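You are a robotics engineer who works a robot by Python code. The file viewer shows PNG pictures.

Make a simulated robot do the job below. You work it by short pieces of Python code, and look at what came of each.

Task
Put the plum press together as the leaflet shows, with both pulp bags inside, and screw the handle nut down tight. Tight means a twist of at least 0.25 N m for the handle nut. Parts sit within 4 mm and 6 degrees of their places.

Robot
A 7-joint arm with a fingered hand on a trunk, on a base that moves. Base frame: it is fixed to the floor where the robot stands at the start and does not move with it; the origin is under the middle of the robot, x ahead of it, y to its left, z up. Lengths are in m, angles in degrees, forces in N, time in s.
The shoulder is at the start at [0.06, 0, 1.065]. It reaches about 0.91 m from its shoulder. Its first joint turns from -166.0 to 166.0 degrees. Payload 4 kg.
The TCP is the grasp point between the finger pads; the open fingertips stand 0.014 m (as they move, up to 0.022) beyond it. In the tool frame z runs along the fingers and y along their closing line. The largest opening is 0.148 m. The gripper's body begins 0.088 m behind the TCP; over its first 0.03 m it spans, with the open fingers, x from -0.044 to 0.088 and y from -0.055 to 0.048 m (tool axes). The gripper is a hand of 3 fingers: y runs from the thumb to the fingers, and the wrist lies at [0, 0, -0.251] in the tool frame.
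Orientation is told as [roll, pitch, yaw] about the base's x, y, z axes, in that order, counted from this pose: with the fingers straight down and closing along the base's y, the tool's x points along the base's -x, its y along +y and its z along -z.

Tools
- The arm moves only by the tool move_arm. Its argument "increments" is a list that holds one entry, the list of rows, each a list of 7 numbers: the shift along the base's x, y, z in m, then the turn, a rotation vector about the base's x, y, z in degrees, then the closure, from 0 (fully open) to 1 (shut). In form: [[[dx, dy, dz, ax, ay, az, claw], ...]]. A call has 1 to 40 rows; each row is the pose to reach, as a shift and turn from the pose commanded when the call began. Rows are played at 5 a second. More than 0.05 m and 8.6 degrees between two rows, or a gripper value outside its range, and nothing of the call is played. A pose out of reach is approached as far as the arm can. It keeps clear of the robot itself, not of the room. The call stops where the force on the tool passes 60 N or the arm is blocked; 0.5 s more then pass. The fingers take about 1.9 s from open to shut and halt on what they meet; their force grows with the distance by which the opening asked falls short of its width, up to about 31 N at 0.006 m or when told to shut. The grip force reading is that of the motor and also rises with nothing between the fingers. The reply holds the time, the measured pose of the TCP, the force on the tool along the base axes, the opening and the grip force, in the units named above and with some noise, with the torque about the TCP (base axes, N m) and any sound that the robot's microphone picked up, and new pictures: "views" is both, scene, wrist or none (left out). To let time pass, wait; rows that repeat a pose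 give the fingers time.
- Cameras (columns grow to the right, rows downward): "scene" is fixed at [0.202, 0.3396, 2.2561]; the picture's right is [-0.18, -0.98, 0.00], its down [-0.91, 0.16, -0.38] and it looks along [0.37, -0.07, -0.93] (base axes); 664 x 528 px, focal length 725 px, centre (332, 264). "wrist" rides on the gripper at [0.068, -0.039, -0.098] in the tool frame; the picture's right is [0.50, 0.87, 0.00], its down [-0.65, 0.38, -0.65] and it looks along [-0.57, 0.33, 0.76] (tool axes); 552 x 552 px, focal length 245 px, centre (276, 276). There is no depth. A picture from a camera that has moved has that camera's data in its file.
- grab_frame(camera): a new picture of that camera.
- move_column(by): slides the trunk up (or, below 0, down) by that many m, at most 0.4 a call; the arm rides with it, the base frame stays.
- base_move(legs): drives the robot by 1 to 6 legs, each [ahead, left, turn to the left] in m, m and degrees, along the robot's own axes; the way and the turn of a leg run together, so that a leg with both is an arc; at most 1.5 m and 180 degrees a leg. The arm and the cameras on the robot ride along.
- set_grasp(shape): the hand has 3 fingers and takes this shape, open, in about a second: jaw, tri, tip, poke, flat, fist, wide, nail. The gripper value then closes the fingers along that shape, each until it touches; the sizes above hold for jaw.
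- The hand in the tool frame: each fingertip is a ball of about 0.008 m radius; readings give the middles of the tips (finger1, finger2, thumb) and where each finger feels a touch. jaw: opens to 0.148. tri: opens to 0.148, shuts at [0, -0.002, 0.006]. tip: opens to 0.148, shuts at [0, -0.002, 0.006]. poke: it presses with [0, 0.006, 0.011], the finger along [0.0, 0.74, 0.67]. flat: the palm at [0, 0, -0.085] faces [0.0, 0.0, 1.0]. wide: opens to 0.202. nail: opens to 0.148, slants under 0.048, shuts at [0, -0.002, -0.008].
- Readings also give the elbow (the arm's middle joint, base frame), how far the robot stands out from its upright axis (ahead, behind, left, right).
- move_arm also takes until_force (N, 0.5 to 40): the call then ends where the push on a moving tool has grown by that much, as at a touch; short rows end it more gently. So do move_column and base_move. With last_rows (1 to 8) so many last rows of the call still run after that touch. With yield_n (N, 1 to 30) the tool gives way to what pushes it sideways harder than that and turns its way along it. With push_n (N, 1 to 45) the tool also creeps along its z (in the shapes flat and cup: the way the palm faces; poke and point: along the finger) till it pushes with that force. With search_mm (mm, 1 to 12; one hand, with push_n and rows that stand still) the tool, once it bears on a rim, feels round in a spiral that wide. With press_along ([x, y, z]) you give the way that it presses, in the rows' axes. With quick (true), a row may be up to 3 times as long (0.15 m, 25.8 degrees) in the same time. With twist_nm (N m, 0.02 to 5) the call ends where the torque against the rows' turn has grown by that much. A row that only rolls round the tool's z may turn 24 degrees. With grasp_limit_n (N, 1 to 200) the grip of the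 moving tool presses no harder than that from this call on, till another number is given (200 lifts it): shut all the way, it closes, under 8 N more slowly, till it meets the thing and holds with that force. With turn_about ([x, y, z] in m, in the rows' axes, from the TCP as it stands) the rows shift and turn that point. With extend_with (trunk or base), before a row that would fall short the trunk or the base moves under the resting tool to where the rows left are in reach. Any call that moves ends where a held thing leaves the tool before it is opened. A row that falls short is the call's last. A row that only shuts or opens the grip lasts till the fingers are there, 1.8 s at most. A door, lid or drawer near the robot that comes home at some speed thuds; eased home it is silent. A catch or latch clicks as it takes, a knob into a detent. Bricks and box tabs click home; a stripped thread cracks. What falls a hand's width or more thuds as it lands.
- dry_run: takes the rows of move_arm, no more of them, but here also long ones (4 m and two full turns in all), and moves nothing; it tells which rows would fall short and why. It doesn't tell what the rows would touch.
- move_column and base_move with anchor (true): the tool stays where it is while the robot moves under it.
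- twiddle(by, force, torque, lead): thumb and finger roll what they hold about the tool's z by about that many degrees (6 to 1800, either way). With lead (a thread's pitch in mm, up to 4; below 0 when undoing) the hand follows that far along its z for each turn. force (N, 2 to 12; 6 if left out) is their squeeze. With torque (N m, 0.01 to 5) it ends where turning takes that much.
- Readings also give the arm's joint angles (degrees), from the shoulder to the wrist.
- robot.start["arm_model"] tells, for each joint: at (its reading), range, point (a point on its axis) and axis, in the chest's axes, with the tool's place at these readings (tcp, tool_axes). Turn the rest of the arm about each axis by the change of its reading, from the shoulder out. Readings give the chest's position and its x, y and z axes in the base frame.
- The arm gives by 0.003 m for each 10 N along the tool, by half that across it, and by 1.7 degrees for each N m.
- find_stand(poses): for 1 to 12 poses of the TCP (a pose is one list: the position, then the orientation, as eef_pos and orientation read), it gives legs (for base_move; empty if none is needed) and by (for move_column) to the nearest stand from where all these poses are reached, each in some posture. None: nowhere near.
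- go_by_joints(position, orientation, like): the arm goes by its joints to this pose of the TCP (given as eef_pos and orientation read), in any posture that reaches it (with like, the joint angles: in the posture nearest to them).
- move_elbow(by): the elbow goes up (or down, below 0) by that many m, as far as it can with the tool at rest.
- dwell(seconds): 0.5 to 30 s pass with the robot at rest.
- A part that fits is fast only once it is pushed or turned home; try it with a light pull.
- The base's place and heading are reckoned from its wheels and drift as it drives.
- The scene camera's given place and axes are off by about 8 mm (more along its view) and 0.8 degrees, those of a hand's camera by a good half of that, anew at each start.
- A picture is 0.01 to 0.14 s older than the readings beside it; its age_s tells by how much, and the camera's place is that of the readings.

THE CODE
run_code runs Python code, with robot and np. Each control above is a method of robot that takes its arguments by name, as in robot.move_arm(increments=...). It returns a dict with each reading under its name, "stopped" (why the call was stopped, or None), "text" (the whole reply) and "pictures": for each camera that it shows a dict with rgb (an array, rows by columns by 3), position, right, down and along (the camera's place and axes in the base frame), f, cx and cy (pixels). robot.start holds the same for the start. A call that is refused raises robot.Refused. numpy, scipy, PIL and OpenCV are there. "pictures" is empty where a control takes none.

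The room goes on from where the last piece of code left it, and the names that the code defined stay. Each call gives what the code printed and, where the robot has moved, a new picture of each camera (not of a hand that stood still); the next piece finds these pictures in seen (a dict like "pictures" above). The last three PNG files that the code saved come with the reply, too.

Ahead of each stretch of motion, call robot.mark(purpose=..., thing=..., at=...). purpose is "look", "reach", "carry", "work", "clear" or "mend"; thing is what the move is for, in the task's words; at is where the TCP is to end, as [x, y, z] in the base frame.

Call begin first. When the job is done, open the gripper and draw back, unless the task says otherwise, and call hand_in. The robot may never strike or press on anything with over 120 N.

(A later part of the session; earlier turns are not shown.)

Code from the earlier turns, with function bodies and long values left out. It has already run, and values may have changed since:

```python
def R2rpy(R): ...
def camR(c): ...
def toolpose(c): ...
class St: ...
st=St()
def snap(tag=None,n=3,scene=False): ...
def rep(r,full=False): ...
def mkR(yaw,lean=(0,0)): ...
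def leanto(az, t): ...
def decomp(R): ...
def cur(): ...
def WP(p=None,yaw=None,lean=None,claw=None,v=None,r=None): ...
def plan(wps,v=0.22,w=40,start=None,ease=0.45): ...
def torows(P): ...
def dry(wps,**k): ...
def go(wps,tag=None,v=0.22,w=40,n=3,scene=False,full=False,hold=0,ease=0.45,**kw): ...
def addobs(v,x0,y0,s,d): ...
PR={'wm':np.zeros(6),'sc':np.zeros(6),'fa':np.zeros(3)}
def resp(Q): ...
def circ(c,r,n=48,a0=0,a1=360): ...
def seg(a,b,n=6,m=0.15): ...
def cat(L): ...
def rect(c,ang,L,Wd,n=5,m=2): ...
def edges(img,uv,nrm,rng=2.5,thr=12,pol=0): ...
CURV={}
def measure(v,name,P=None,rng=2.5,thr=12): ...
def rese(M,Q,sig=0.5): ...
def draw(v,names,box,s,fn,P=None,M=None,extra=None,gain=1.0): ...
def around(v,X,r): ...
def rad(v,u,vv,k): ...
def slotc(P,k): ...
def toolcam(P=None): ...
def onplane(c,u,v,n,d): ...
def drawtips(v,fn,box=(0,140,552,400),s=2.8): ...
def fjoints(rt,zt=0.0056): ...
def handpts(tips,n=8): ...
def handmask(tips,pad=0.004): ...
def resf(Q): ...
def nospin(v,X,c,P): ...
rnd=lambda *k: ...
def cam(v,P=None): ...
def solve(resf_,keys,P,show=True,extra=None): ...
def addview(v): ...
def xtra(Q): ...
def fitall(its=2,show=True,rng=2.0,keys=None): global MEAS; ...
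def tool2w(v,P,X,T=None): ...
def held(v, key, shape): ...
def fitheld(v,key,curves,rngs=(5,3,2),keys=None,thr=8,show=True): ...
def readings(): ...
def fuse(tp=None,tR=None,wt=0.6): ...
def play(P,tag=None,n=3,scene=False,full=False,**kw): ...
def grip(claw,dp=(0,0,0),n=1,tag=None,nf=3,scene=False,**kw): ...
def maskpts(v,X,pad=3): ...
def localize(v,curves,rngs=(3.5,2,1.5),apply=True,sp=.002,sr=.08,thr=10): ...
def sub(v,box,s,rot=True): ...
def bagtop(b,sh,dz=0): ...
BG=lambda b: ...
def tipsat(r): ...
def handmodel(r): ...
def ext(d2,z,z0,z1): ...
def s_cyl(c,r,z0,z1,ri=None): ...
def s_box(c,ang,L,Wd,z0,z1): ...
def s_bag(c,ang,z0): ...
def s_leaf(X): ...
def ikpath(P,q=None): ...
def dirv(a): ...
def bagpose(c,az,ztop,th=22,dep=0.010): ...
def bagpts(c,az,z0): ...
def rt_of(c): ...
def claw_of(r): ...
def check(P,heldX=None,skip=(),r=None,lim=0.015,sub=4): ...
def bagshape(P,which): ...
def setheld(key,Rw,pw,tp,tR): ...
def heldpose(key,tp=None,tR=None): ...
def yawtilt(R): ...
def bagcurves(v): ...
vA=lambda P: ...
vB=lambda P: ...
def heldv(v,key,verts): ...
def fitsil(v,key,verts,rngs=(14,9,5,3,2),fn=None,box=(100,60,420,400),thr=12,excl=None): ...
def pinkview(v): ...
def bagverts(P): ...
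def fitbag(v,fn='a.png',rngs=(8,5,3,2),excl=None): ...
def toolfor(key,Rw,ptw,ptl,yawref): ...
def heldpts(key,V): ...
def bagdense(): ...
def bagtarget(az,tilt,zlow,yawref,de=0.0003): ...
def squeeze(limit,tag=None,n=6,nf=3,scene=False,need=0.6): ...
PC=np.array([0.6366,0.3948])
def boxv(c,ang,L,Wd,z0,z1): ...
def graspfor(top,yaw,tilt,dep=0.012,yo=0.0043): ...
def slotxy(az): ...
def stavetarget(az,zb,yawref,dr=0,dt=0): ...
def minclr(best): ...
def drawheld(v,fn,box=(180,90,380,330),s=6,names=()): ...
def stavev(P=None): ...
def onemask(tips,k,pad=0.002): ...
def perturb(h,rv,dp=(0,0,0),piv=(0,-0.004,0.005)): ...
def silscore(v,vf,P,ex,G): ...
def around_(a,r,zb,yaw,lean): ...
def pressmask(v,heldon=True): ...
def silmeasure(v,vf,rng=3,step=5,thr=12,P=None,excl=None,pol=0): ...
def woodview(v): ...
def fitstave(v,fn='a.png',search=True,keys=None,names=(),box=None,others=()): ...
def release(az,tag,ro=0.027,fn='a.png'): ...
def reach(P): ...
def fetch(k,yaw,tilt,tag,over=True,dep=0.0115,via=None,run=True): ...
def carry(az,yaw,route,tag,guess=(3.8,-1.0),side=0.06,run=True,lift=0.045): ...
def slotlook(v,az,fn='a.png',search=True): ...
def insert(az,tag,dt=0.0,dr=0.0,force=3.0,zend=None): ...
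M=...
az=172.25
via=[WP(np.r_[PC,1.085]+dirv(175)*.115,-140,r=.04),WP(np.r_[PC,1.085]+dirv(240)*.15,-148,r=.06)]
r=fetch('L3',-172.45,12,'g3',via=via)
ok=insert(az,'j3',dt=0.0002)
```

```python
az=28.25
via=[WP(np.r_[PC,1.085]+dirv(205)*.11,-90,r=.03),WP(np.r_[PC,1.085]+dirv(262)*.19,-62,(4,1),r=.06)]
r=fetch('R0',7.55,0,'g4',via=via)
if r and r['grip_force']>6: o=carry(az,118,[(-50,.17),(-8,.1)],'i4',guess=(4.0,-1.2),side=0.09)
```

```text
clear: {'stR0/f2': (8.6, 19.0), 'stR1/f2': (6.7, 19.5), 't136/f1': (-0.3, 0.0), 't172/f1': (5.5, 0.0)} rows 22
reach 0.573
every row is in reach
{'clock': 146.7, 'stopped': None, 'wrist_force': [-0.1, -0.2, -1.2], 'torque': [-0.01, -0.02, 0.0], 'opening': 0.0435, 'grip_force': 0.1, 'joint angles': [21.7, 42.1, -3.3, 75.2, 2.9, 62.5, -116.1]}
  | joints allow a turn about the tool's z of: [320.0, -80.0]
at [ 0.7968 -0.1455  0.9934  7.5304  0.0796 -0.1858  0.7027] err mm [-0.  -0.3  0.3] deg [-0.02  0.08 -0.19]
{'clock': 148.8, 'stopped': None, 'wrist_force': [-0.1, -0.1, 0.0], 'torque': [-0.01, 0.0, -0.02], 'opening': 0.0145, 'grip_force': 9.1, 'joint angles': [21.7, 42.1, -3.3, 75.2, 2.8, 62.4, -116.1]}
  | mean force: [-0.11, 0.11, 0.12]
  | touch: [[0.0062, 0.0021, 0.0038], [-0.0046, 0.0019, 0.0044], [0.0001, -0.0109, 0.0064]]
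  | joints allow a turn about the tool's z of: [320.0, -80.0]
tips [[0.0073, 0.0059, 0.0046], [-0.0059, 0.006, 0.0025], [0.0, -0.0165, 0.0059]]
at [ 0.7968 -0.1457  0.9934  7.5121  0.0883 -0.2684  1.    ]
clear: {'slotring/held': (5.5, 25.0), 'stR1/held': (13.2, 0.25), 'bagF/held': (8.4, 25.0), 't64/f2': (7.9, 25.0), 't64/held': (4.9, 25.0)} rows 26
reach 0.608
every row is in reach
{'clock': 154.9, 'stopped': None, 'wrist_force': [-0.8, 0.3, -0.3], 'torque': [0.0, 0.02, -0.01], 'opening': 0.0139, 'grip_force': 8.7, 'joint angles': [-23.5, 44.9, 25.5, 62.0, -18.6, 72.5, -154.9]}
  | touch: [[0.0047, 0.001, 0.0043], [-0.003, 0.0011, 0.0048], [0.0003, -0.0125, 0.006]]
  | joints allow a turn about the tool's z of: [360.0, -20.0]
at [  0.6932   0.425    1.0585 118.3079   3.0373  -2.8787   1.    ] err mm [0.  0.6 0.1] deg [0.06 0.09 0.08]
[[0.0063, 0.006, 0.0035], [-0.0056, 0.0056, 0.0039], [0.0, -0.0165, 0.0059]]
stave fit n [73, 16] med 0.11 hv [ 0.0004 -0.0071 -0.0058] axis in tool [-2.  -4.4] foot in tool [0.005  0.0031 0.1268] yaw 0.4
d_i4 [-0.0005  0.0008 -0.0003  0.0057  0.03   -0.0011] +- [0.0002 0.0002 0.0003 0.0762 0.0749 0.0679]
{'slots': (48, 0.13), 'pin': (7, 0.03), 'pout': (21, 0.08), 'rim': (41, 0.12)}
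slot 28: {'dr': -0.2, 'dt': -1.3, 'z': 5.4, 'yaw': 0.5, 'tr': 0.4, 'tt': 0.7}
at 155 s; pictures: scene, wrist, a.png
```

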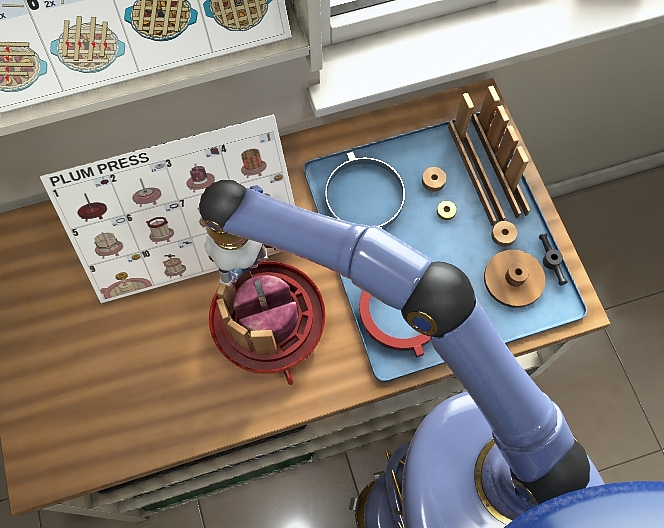

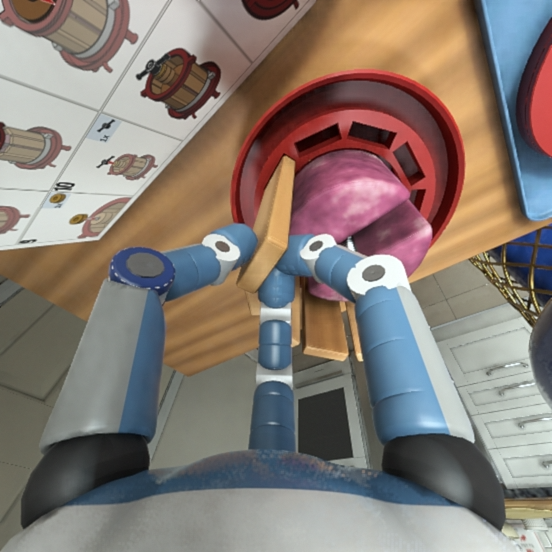

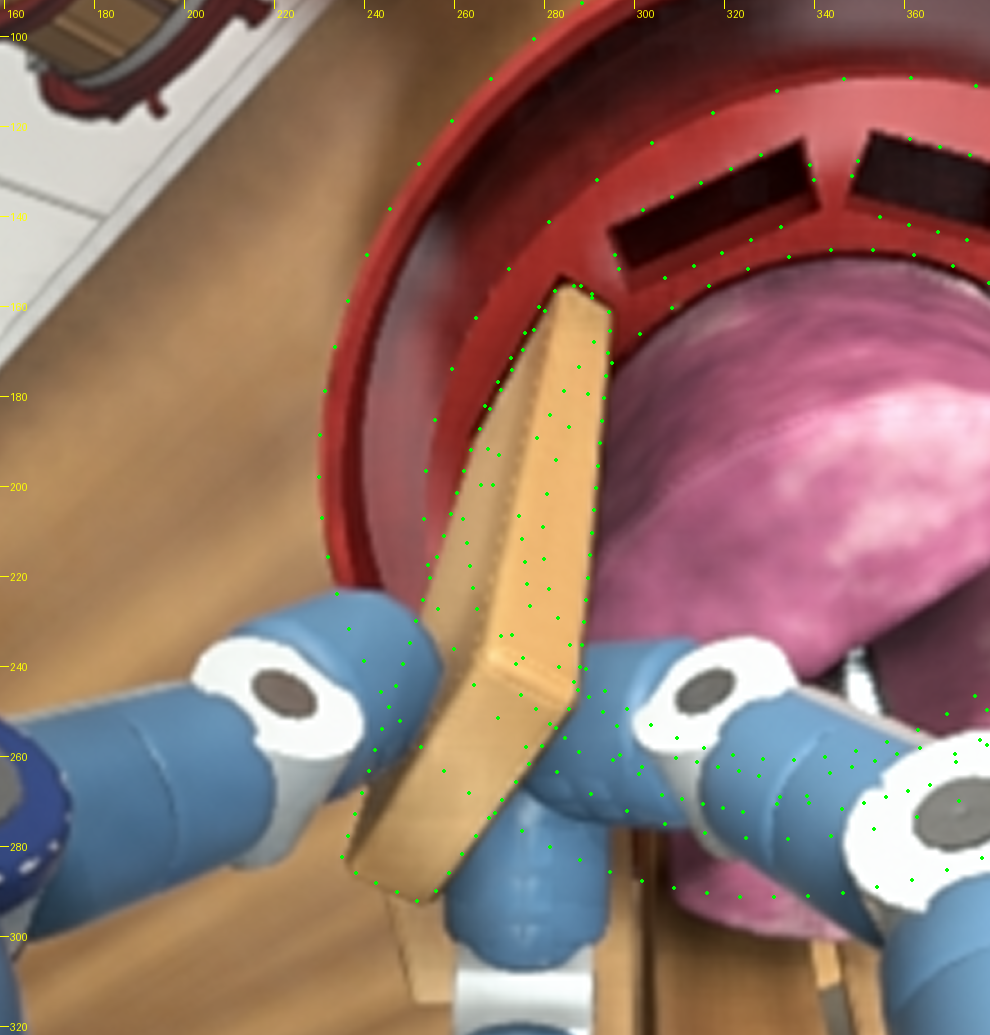

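```python
ok=insert(az,'j4',dt=0.0002)
if ok: release(az,'r4')
else: slotlook('j4',az,search=False)
print(ok, cur())
```

```text
{'clock': 157.7, 'stopped': "stopped in row 12: the force on the tool changed by as much as was asked; the commanded pose now lies on the row's line, as far along as the tool got", 'wrist_force': [-0.1, -0.2, 1.1], 'torque': [0.04, 0.0, 0.0], 'opening': 0.0144, 'grip_force': 9.2, 'joint angles': [-22.9, 45.5, 25.4, 65.1, -18.8, 68.6, -154.0]}
  | touch: [[0.0048, 0.0029, 0.0046], [-0.0024, 0.0031, 0.0043], [0.0, -0.0115, 0.0056]]
  | joints allow a turn about the tool's z of: [360.0, -20.0]
  | stopped in row 12: the force on the tool changed by as much as was asked; the commanded pose now lies on the row's line, as far along as the tool got
at [  0.6932   0.4258   1.0356 117.9058   3.6161  -2.9589   1.    ] err mm [1.3 0.3 3.7] deg [ 0.11 -0.18  0.01]
foot z 0.9089 [[0.0063, 0.006, 0.0035], [-0.0061, 0.006, 0.0035], [0.0, -0.0165, 0.0059]]
{'clock': 159.1, 'stopped': None, 'wrist_force': [-0.4, -0.6, -0.1], 'torque': [-0.01, 0.01, 0.01], 'opening': 0.0389, 'grip_force': 0.1, 'joint angles': [-22.9, 45.5, 25.4, 65.1, -18.8, 68.6, -154.0]}
  | mean force: [0.27, 0.01, 0.42]
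  | joints allow a turn about the tool's z of: [360.0, -20.0]
tips [[0.0233, 0.013, 0.0052], [-0.0227, 0.0137, 0.0057], [0.0004, -0.027, 0.006]]
at [  0.6932   0.4259   1.0356 117.9075   3.6039  -2.9394   0.7432]
d_r4 [-0.0003 -0.0004  0.0004 -0.0273  0.0391 -0.0166] +- [0.0002 0.0002 0.0003 0.0761 0.0747 0.0658]
{'slots': (48, 0.12), 'pin': (5, 0.04), 'pout': (22, 0.13), 'rim': (37, 0.1)}
stands: tilt out -0.2 along 0.1 yaw 0.4 med 0.13
True [  0.6929   0.4254   1.036  117.8904   3.5757  -2.9014   0.7432]
at 159 s; pictures: scene, wrist, a.png
```

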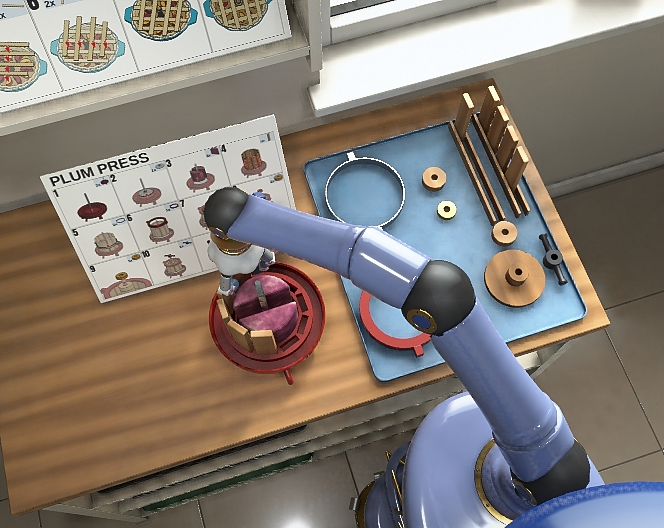

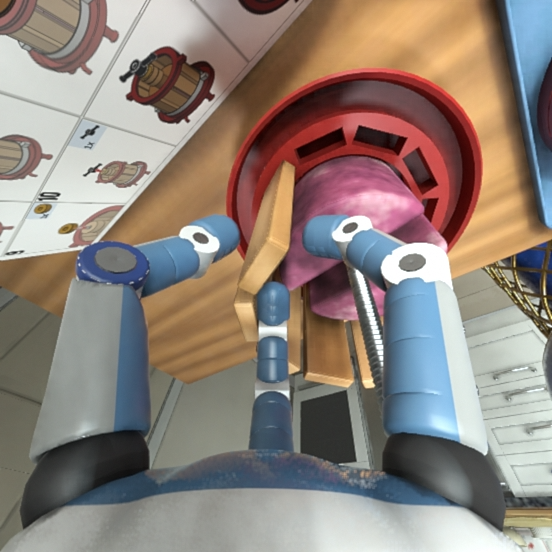

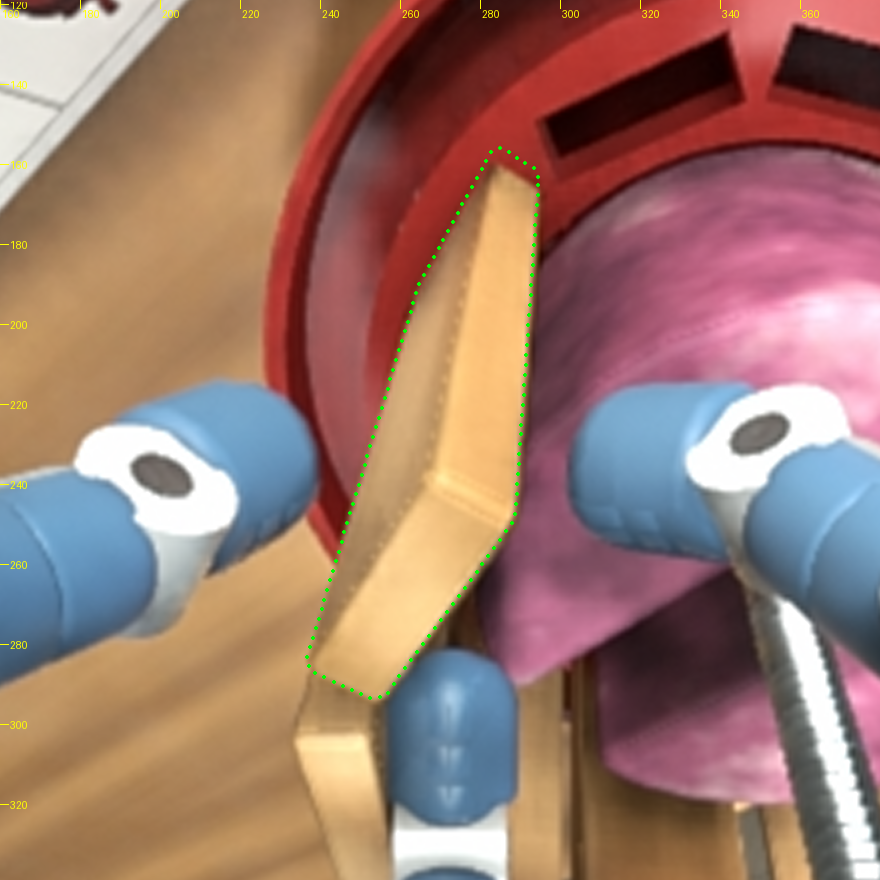

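```python
import inspect
print(cur())
```

```text
[  0.6929   0.4254   1.036  117.8904   3.5757  -2.9014   0.7432]
at 159 s; pictures: none, as the robot has not moved
```

```python
via=[WP(np.r_[PC,1.085]+dirv(0)*0.105,105,r=.04)]
r=fetch('R2',7.55,6,'g5',via=via)
if r is not None:
    az=352.25
    o=carry(az,82,[(330,0.17),(348,0.11)],'i5',guess=(4.2,-1.0),side=0.09)
```

```text
clear: {'stR1/f1': (6.5, 19.0), 'stR2/f2': (8.1, 19.25), 'stR3/f2': (7.0, 21.0), 't64/f2': (-0.5, 0.0), 't100/f2': (11.6, 0.0), 't28/f1': (5.9, 0.0)} rows 22
reach 0.634
every row is in reach
{'clock': 164.0, 'stopped': None, 'wrist_force': [0.6, 0.2, 0.6], 'torque': [0.01, 0.0, 0.0], 'opening': 0.0438, 'grip_force': 0.0, 'joint angles': [22.0, 56.2, 2.8, 48.8, -0.3, 69.3, -111.0]}
  | joints allow a turn about the tool's z of: [300.0, -70.0]
at [ 0.8926 -0.1326  0.9934  7.5044  0.6332 -6.0471  0.7027] err mm [-0.5 -0.2  0.4] deg [-0.05 -0.16 -0.1 ]
{'clock': 166.1, 'stopped': None, 'wrist_force': [-0.6, 0.0, 0.0], 'torque': [-0.02, -0.01, -0.01], 'opening': 0.0137, 'grip_force': 9.3, 'joint angles': [22.0, 56.2, 2.8, 48.8, -0.3, 69.2, -111.0]}
  | mean force: [-0.04, -0.01, 0.17]
  | touch: [[0.0034, 0.0018, 0.0039], [-0.0058, 0.0021, 0.0039], [-0.0002, -0.0117, 0.0058]]
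  | joints allow a turn about the tool's z of: [300.0, -70.0]
tips [[0.0053, 0.0064, 0.0039], [-0.007, 0.0059, 0.0047], [0.0, -0.0165, 0.0059]]
at [ 0.8925 -0.1327  0.9936  7.4875  0.5597 -6.0933  1.    ]
clear: {'slotring/held': (5.5, 19.0), 'rim/held': (15.0, 15.5), 'stR1/held': (10.7, 0.75), 'stR3/held': (13.4, 0.0), 'bagF/held': (8.6, 19.0), 't28/f2': (8.8, 19.0), 't28/held': (4.9, 19.0)} rows 20
reach 0.638
every row is in reach
{'clock': 171.0, 'stopped': None, 'wrist_force': [0.7, -0.3, -0.9], 'torque': [0.01, 0.02, 0.01], 'opening': 0.0136, 'grip_force': 9.5, 'joint angles': [-20.3, 36.5, 19.6, 75.8, -11.6, 61.7, -124.6]}
  | touch: [[0.0034, 0.002, 0.0038], [-0.0042, 0.0022, 0.0044], [-0.0001, -0.012, 0.0065]]
  | joints allow a turn about the tool's z of: [330.0, -70.0]
at [ 0.6999  0.3847  1.0582 81.8932  6.3213 -5.1688  1.    ] err mm [ 0.2 -0.3 -0.1] deg [-0.14 -0.04 -0.05]
[[0.0044, 0.0044, 0.0043], [-0.0083, 0.0065, 0.003], [-0.0009, -0.0183, 0.0065]]
stave fit n [96, 17] med 0.10 hv [-0.0033 -0.0073 -0.0054] axis in tool [-6.8 -4.4] foot in tool [0.0125 0.0029 0.1263] yaw 0.1
d_i5 [-0.0002 -0.0003  0.0001  0.0019  0.0112 -0.05  ] +- [0.0002 0.0002 0.0003 0.0774 0.0729 0.0653]
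{'slots': (48, 0.11), 'pin': (4, 0.37), 'pout': (23, 0.09), 'rim': (42, 0.14)}
slot 352: {'dr': 0.4, 'dt': 1.1, 'z': 5.6, 'yaw': -0.3, 'tr': 0.2, 'tt': -0.2}
at 171 s; pictures: scene, wrist, a.png
```

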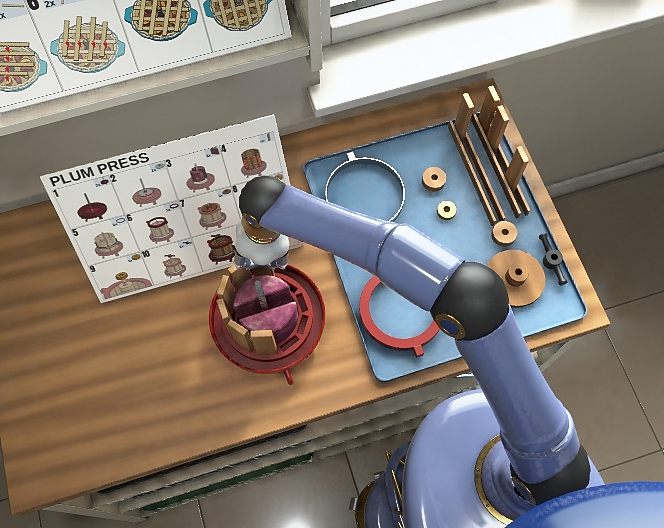

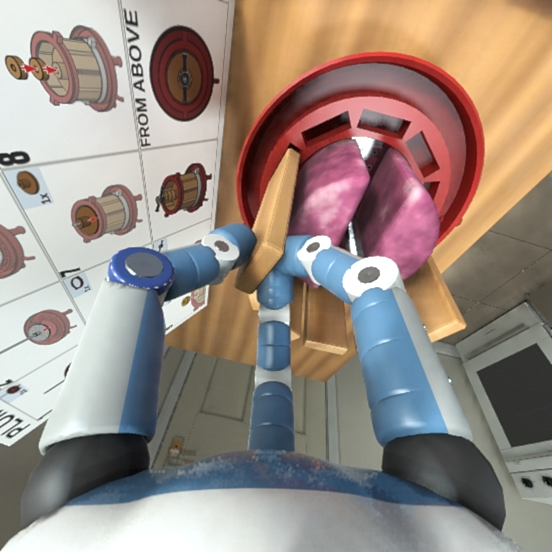

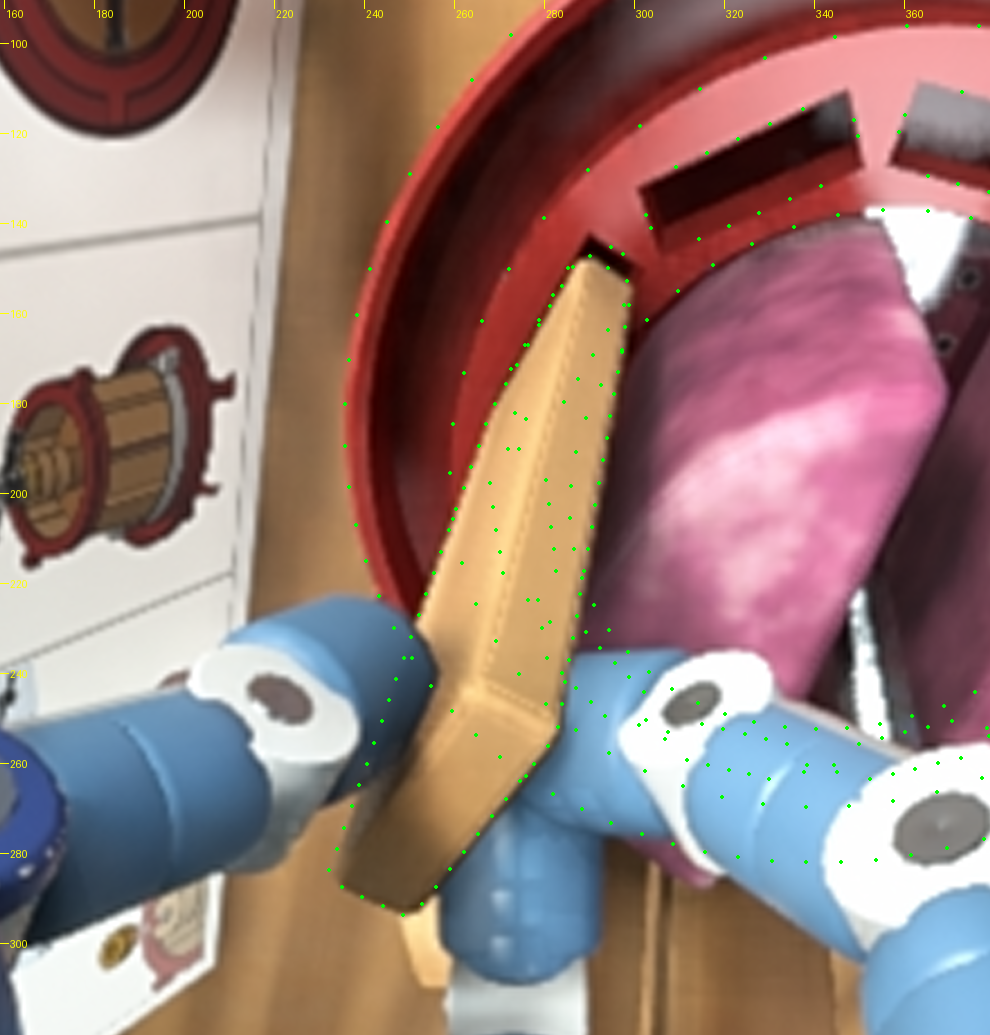

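```python
ok=insert(az,'j5',dt=0.0)
if ok: release(az,'r5')
else: slotlook('j5',az,search=False)
print(ok, cur())
```

```text
{'clock': 173.9, 'stopped': "stopped in row 12: the force on the tool changed by as much as was asked; the commanded pose now lies on the row's line, as far along as the tool got", 'wrist_force': [0.2, 0.3, 1.6], 'torque': [-0.02, 0.01, -0.01], 'opening': 0.0141, 'grip_force': 8.9, 'joint angles': [-20.4, 37.3, 19.4, 78.5, -12.5, 57.9, -124.2]}
  | touch: [[0.0031, 0.0012, 0.0038], -, [-0.0002, -0.0117, 0.0064]]
  | joints allow a turn about the tool's z of: [330.0, -70.0]
  | stopped in row 12: the force on the tool changed by as much as was asked; the commanded pose now lies on the row's line, as far along as the tool got
at [ 0.699   0.3841  1.0363 82.2468  6.2099 -5.4826  1.    ] err mm [0.3 0.3 4.4] deg [ 0.08  0.07 -0.18]
foot z 0.9097 [[0.0054, 0.0065, 0.0042], [-0.0083, 0.0065, 0.003], [0.0003, -0.017, 0.0067]]
{'clock': 175.2, 'stopped': None, 'wrist_force': [0.3, -0.1, -0.8], 'torque': [0.0, 0.0, 0.0], 'opening': 0.038, 'grip_force': 0.1, 'joint angles': [-20.4, 37.3, 19.4, 78.5, -12.5, 57.9, -124.2]}
  | mean force: [0.23, -0.11, 0.66]
  | joints allow a turn about the tool's z of: [330.0, -70.0]
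tips [[0.0229, 0.0126, 0.0061], [-0.0214, 0.0135, 0.0062], [-0.0003, -0.0275, 0.0066]]
at [ 0.699   0.3841  1.0363 82.2493  6.2141 -5.4581  0.7432]
d_r5 [-0.0003  0.0006 -0.001   0.0152  0.002   0.0053] +- [0.0002 0.0002 0.0003 0.0777 0.0724 0.0646]
{'slots': (46, 0.07), 'pin': (4, 0.28), 'pout': (24, 0.1), 'rim': (39, 0.11)}
stands: tilt out -0.1 along 0.4 yaw 0.4 med 0.27
True [ 0.6987  0.3847  1.0353 82.2538  6.2298 -5.4555  0.7432]
at 175 s; pictures: scene, wrist, a.png
```

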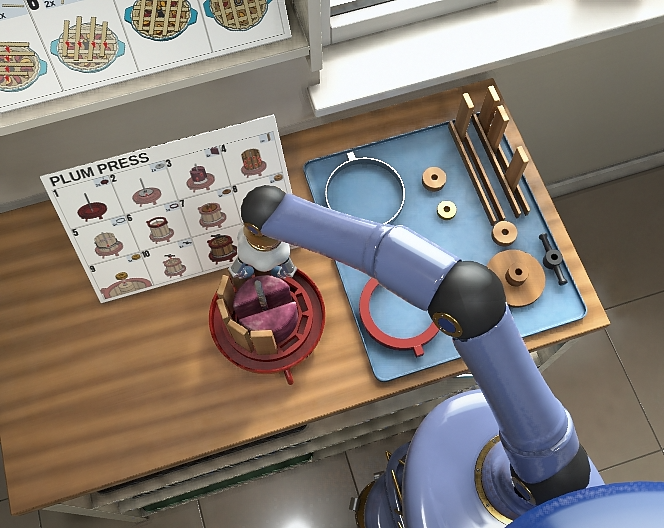

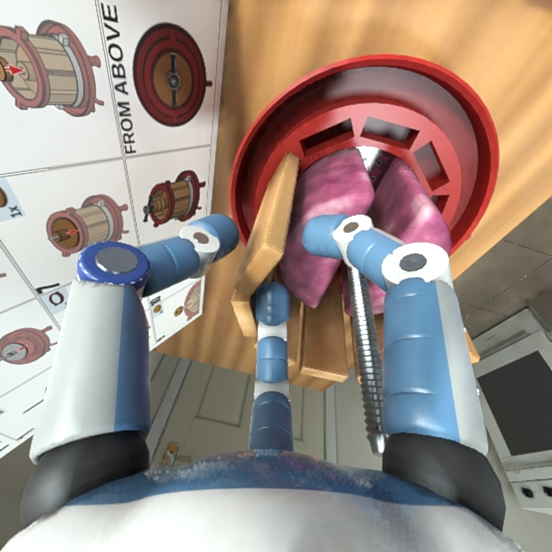

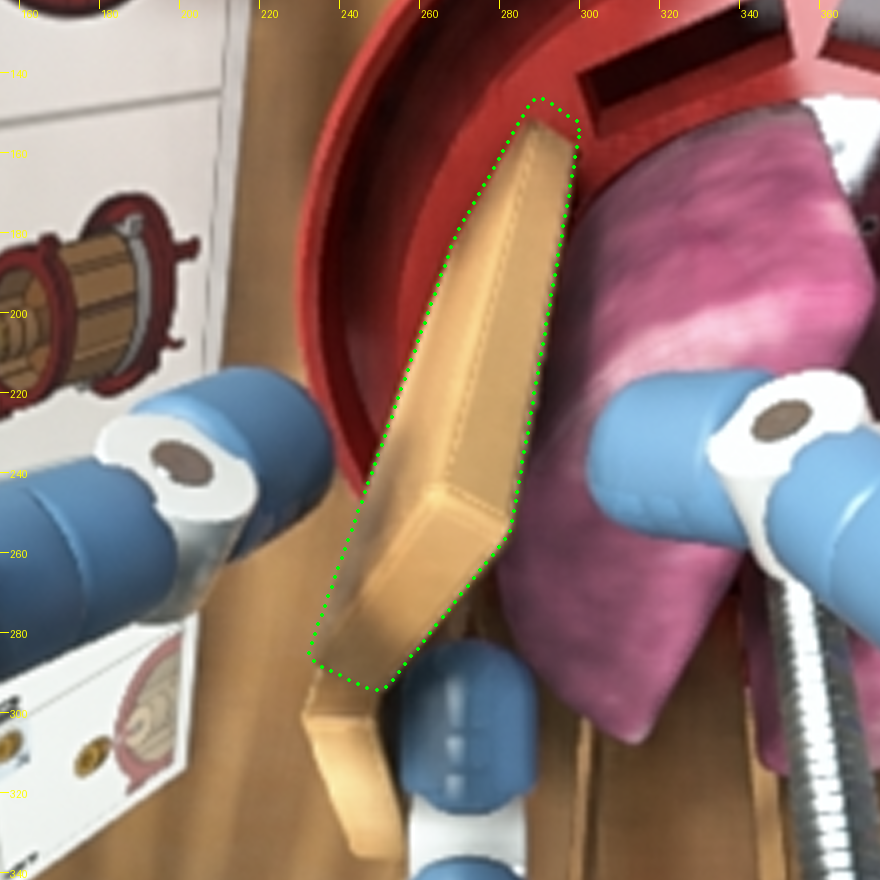

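```python
via=[WP(np.r_[PC,1.085]+dirv(330)*0.12,70,r=.04)]
r=fetch('L4',7.55,22,'g6',via=via)
if r is not None:
    az=316.25
    o=carry(az,46,[(310,0.19),(314,0.115)],'i6',guess=(4.2,-1.0),side=0.09)
```

```text
clear: {'stL4/f2': (7.4, 18.0), 'stR4/th': (1.1, 19.0), 't64/f2': (15.0, 0.0), 't28/f2': (1.9, 0.0), 't352/th': (6.5, 0.0)} rows 20
reach 0.639
every row is in reach
{'clock': 179.8, 'stopped': None, 'wrist_force': [0.1, 0.2, 0.1], 'torque': [-0.03, -0.01, 0.01], 'opening': 0.0428, 'grip_force': 0.0, 'joint angles': [17.4, 60.8, 5.3, 43.0, 2.2, 55.3, -107.3]}
  | joints allow a turn about the tool's z of: [300.0, -70.0]
at [  0.9817  -0.0657   0.9929   7.6198   3.1396 -21.6831   0.7027] err mm [0.1 0.  0.2] deg [0.07 0.25 0.13]
{'clock': 181.9, 'stopped': None, 'wrist_force': [-0.4, 0.5, 0.8], 'torque': [-0.03, -0.01, -0.02], 'opening': 0.0156, 'grip_force': 8.7, 'joint angles': [17.4, 60.8, 5.3, 43.1, 2.2, 55.2, -107.3]}
  | mean force: [0.1, -0.01, -0.03]
  | touch: [[0.0083, 0.0019, 0.0042], [-0.0082, 0.0023, 0.0035], [-0.0001, -0.0106, 0.0059]]
  | joints allow a turn about the tool's z of: [300.0, -70.0]
tips [[0.0074, 0.0075, 0.0037], [-0.0081, 0.0077, 0.0024], [0.0, -0.0154, 0.0062]]
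at [  0.9816  -0.0658   0.9928   7.6317   3.2092 -21.655    1.    ]
clear: {'slotring/held': (5.5, 18.0), 'rim/held': (14.7, 14.5), 'bagF/held': (8.7, 18.0), 't352/f2': (11.5, 18.0), 't352/held': (4.9, 18.0)} rows 19
reach 0.645
every row is in reach
{'clock': 186.6, 'stopped': None, 'wrist_force': [0.2, 0.2, -0.8], 'torque': [-0.03, -0.02, 0.0], 'opening': 0.0146, 'grip_force': 9.3, 'joint angles': [-21.8, 20.1, 12.9, 104.2, -11.6, 33.1, -86.9]}
  | touch: [[0.0065, 0.0032, 0.0044], [-0.0061, 0.0029, 0.0038], [0.0, -0.0101, 0.0065]]
  | joints allow a turn about the tool's z of: [320.0, -120.0]
at [  0.6812   0.3487   1.058   45.3734  13.4983 -19.0726   1.    ] err mm [ 0.3 -0.1  0.2] deg [-0.06 -0.1  -0.08]
[[0.0077, 0.0075, 0.0025], [-0.007, 0.0086, 0.0035], [0.0, -0.0154, 0.0062]]
stave fit n [98, 24] med 0.24 hv [-0.0062 -0.0043 -0.0043] axis in tool [-23.1  -4.4] foot in tool [0.0473 0.0059 0.1171] yaw 0.9
d_i6 [-0.0002 -0.0003  0.      0.0089  0.001  -0.0127] +- [0.0002 0.0002 0.0002 0.0767 0.0712 0.0622]
{'slots': (47, 0.17), 'pin': (3, 0.06), 'pout': (22, 0.14), 'rim': (22, 0.29)}
slot 316: {'dr': -2.8, 'dt': -0.6, 'z': 5.7, 'yaw': 0.0, 'tr': 0.5, 'tt': 0.7}
at 187 s; pictures: scene, wrist, a.png
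```

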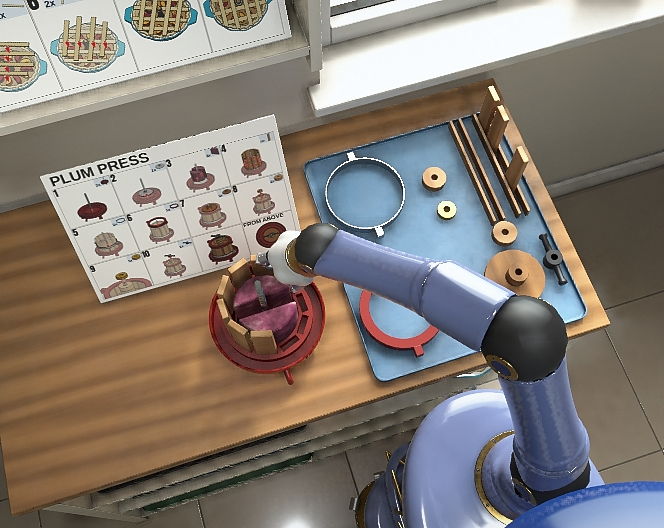

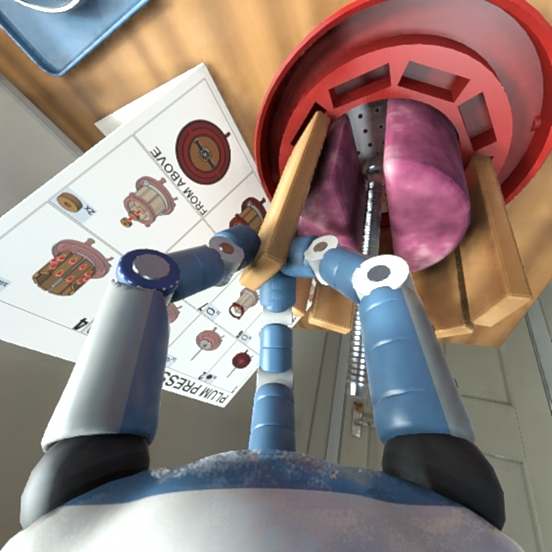

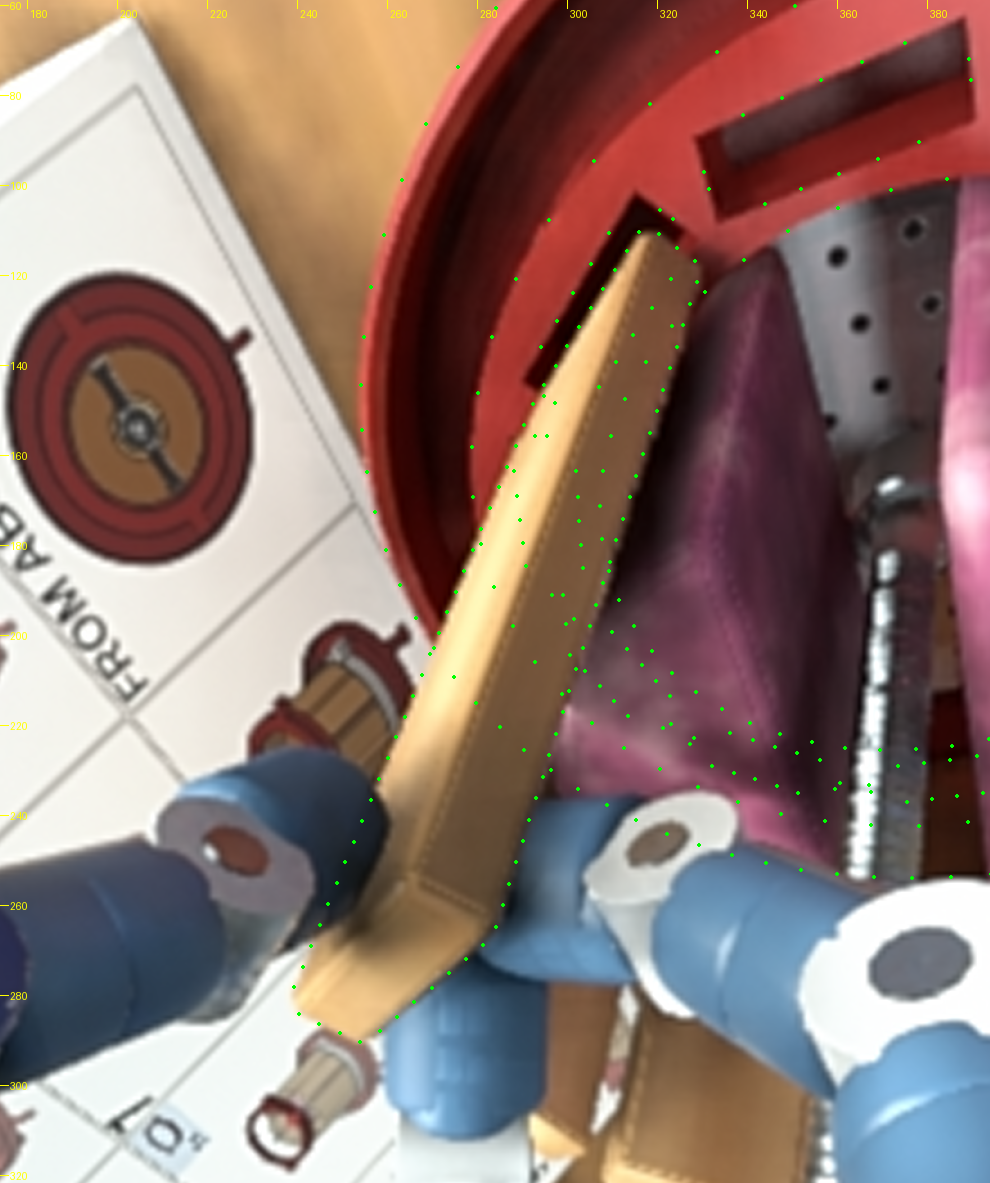

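```python
ok=insert(az,'j6',dt=0.0,dr=0.0002)
if ok: release(az,'r6')
else: slotlook('j6',az,search=False)
print(ok, cur())
```

```text
{'clock': 189.5, 'stopped': "stopped in row 12: the force on the tool changed by as much as was asked; the commanded pose now lies on the row's line, as far along as the tool got", 'wrist_force': [-0.1, -0.1, 1.0], 'torque': [-0.03, 0.0, 0.0], 'opening': 0.0146, 'grip_force': 9.2, 'joint angles': [-22.4, 21.7, 12.0, 106.7, -13.2, 28.4, -85.5]}
  | touch: [[0.0054, 0.0019, 0.0038], [-0.0066, 0.0032, 0.0037], [-0.0003, -0.0099, 0.0067]]
  | joints allow a turn about the tool's z of: [320.0, -130.0]
  | stopped in row 12: the force on the tool changed by as much as was asked; the commanded pose now lies on the row's line, as far along as the tool got
at [  0.6829   0.3471   1.0357  45.379   13.9241 -19.8416   1.    ] err mm [1.1 0.8 4.3] deg [-0.02  0.19  0.07]
foot z 0.9095 [[0.0055, 0.0077, 0.0033], [-0.007, 0.0086, 0.0035], [0.0, -0.0154, 0.0062]]
{'clock': 190.9, 'stopped': None, 'wrist_force': [-1.0, -0.6, -0.5], 'torque': [0.0, 0.0, -0.04], 'opening': 0.0377, 'grip_force': 0.1, 'joint angles': [-22.2, 21.6, 12.1, 106.9, -13.1, 28.4, -85.6]}
  | mean force: [-0.05, -0.07, 0.38]
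  | joints allow a turn about the tool's z of: [320.0, -130.0]
tips [[0.023, 0.0139, 0.0056], [-0.0218, 0.0135, 0.0056], [-0.0004, -0.0275, 0.0062]]
at [  0.6827   0.3467   1.0356  45.3419  13.8659 -19.8439   0.7432]
d_r6 [-0.0009 -0.0005 -0.0002  0.021   0.0145  0.0112] +- [0.0002 0.0002 0.0002 0.0764 0.07   0.0628]
{'slots': (38, 0.15), 'pin': (4, 0.24), 'pout': (22, 0.1), 'rim': (23, 0.27)}
stands: tilt out -0.3 along 0.3 yaw -0.5 med 0.25
True [  0.6818   0.3462   1.0354  45.3476  13.8895 -19.8276   0.7432]
at 191 s; pictures: scene, wrist, a.png
```

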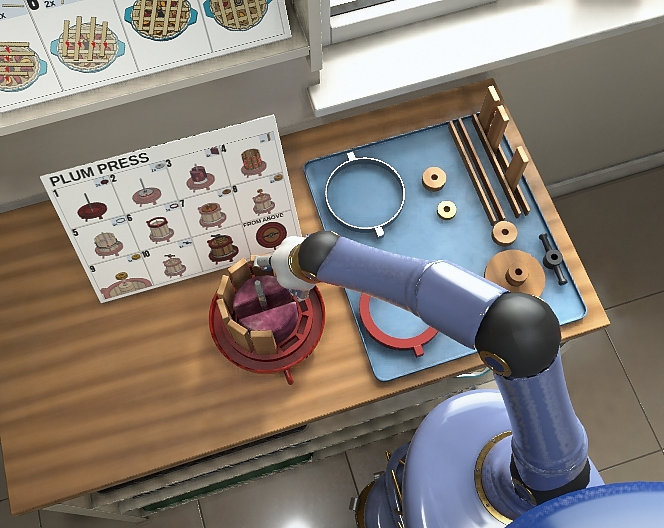

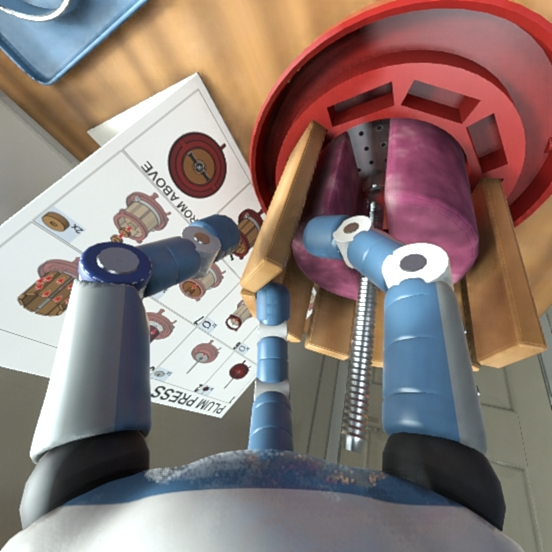

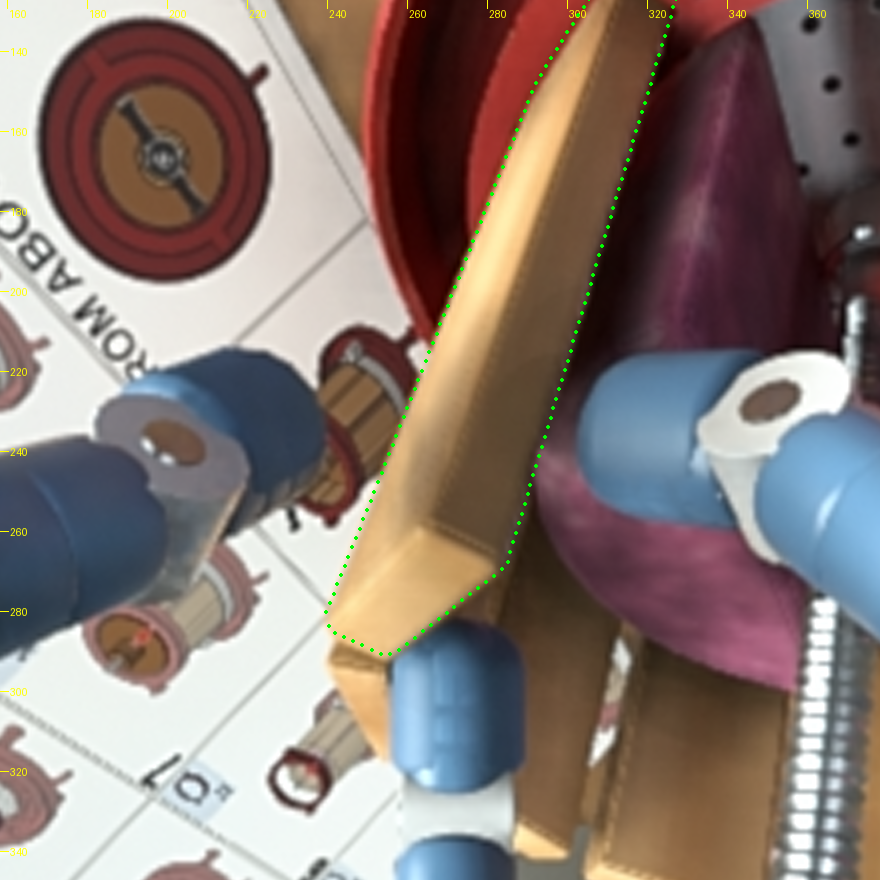

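```python
via=[WP(np.r_[PC,1.085]+dirv(308)*0.13,38,r=.04)]
r=fetch('R4',7.55,27,'g7',via=via)
if r is not None:
    az=280.25
    o=carry(az,10,[(292,0.19),(280,0.115)],'i7',guess=(4.2,-1.0),side=0.08)
```

```text
clear: {'stR3/f1': (6.1, 17.25), 'stR4/f2': (7.3, 19.25), 't352/f2': (1.1, 0.0), 't316/f2': (3.1, 0.0)} rows 21
reach 0.636
every row is in reach
{'clock': 195.7, 'stopped': None, 'wrist_force': [-0.3, 0.7, 0.1], 'torque': [0.03, -0.01, -0.01], 'opening': 0.043, 'grip_force': 0.1, 'joint angles': [22.5, 60.3, 5.2, 45.7, 6.5, 49.0, -114.8]}
  | joints allow a turn about the tool's z of: [300.0, -70.0]
at [  0.9883  -0.1201   0.992    7.5794   3.4028 -26.7132   0.7027] err mm [ 0.1  0.1 -0.5] deg [ 0.03 -0.14  0.05]
{'clock': 197.8, 'stopped': None, 'wrist_force': [-0.1, -0.2, -0.4], 'torque': [-0.04, -0.01, 0.0], 'opening': 0.0136, 'grip_force': 8.9, 'joint angles': [22.5, 60.2, 5.2, 45.9, 6.4, 48.9, -114.8]}
  | mean force: [0.1, -0.21, 0.21]
  | touch: [[0.0085, 0.0021, 0.0038], [-0.0084, 0.0028, 0.0042], [0.0001, -0.0081, 0.006]]
  | joints allow a turn about the tool's z of: [300.0, -70.0]
tips [[0.009, 0.0091, 0.0036], [-0.0089, 0.0094, 0.0042], [0.0005, -0.0133, 0.0061]]
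at [  0.9883  -0.1201   0.9919   7.5875   3.306  -26.7117   1.    ]
clear: {'slotring/held': (5.5, 20.0), 'rim/held': (14.8, 16.25), 'stR3/f1': (12.5, 0.0), 'stR3/held': (9.0, 1.25), 'bagF/held': (11.1, 20.0), 'bagN/held': (9.0, 20.0), 't316/f2': (12.4, 20.0), 't316/held': (4.9, 20.0)} rows 21
reach 0.641
every row is in reach
{'clock': 202.7, 'stopped': None, 'wrist_force': [0.1, 0.2, -0.6], 'torque': [-0.02, 0.01, -0.01], 'opening': 0.0119, 'grip_force': 8.8, 'joint angles': [-47.8, 16.7, -5.8, 110.7, -32.0, 37.5, -26.8]}
  | touch: [[0.0056, 0.0037, 0.0045], [-0.0067, 0.0042, 0.0057], [0.0005, -0.0093, 0.0058]]
  | joints allow a turn about the tool's z of: [280.0, -160.0]
at [  0.6449   0.3315   1.0576   9.3305   0.7719 -28.1957   1.    ] err mm [-0.2  0.1  0.1] deg [0.09 0.1  0.09]
[[0.0072, 0.0078, 0.0033], [-0.0069, 0.0094, 0.003], [0.0003, -0.0139, 0.0086]]
stave fit n [101, 27] med 0.17 hv [-0.0076 -0.0032 -0.0038] axis in tool [-27.4  -4.7] foot in tool [0.056  0.0078 0.1125] yaw 1.9
d_i7 [-0.0003  0.0002  0.0009 -0.0091 -0.0179  0.0266] +- [0.0002 0.0002 0.0003 0.0755 0.0759 0.0651]
{'slots': (29, 0.14), 'pin': (1, 0.98), 'pout': (19, 0.14), 'rim': (16, 0.19)}
slot 280: {'dr': -6.0, 'dt': 0.0, 'z': 6.6, 'yaw': 1.0, 'tr': 1.1, 'tt': 0.7}
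at 203 s; pictures: scene, wrist, a.png
```

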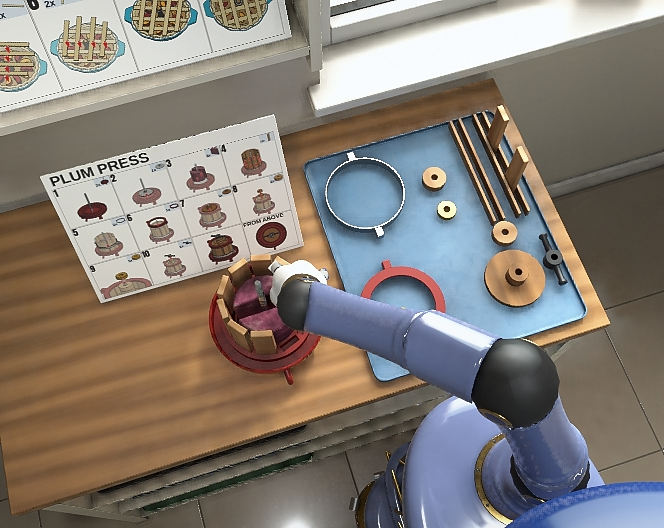

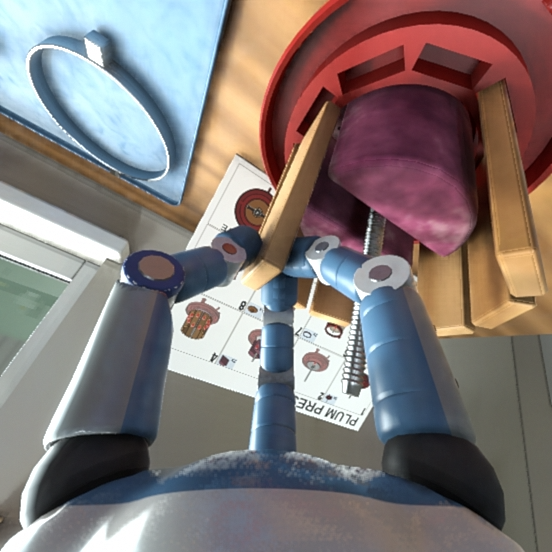

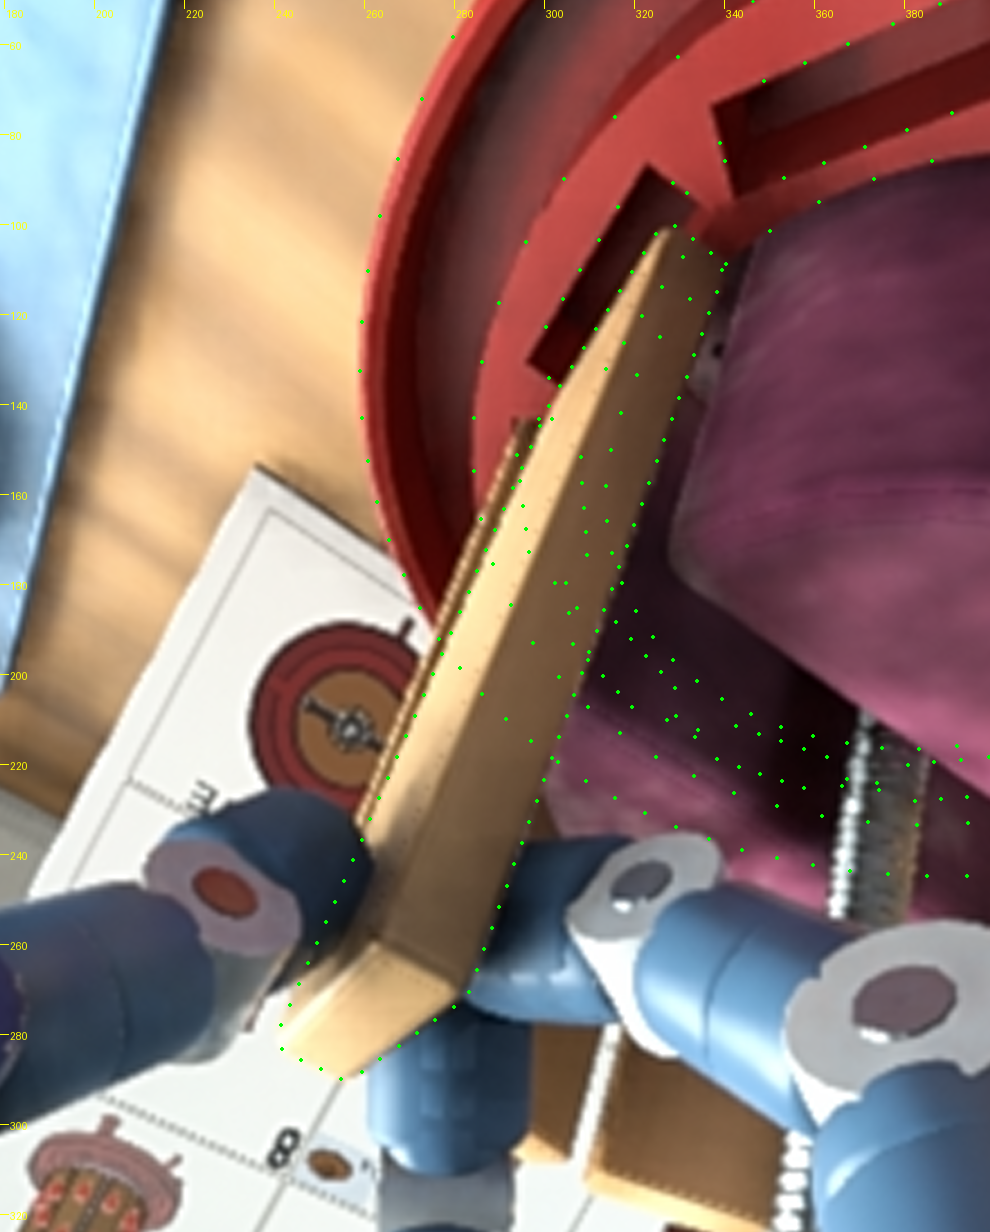

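```python
ok=insert(az,'j7',dt=0.0,dr=0.0003)
if ok: release(az,'r7')
else: slotlook('j7',az,search=False)
print(ok, cur())
```

```text
{'clock': 205.8, 'stopped': "stopped in row 13: the force on the tool changed by as much as was asked; the commanded pose now lies on the row's line, as far along as the tool got", 'wrist_force': [0.9, -0.4, -0.4], 'torque': [-0.02, 0.01, 0.01], 'opening': 0.0123, 'grip_force': 8.8, 'joint angles': [-49.9, 18.8, -7.4, 112.8, -36.5, 35.1, -20.5]}
  | touch: [[0.0046, 0.004, 0.0062], [-0.0055, 0.004, 0.0052], [-0.0002, -0.0087, 0.0058]]
  | joints allow a turn about the tool's z of: [270.0, -160.0]
  | stopped in row 13: the force on the tool changed by as much as was asked; the commanded pose now lies on the row's line, as far along as the tool got
at [  0.6436   0.3271   1.0344   8.5111  -0.6811 -29.0648   1.    ] err mm [-0.4 -0.6  3.5] deg [-0.06 -0.06 -0.02]
foot z 0.9087 [[0.0048, 0.0078, 0.0027], [-0.0062, 0.0074, 0.0027], [0.0003, -0.0139, 0.0086]]
{'clock': 207.2, 'stopped': None, 'wrist_force': [-0.4, 0.7, 0.2], 'torque': [-0.02, 0.0, 0.05], 'opening': 0.0393, 'grip_force': 0.0, 'joint angles': [-50.0, 18.8, -7.4, 112.8, -36.5, 35.1, -20.5]}
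  | mean force: [0.21, 0.03, -0.13]
  | joints allow a turn about the tool's z of: [270.0, -160.0]
tips [[0.022, 0.0129, 0.0066], [-0.0239, 0.0124, 0.0052], [0.0003, -0.027, 0.0051]]
at [  0.6435   0.3271   1.0345   8.5053  -0.6817 -29.078    0.7432]
d_r7 [-0.      0.0004  0.0009 -0.0024 -0.0249 -0.0015] +- [0.0002 0.0002 0.0003 0.0778 0.076  0.0685]
{'slots': (21, 0.2), 'pout': (17, 0.11), 'rim': (17, 0.22)}
stands: tilt out -0.4 along 1.0 yaw -2.2 med 0.26
True [  0.6435   0.3275   1.0354   8.5043  -0.6848 -29.1029   0.7432]
at 207 s; pictures: scene, wrist, a.png
```

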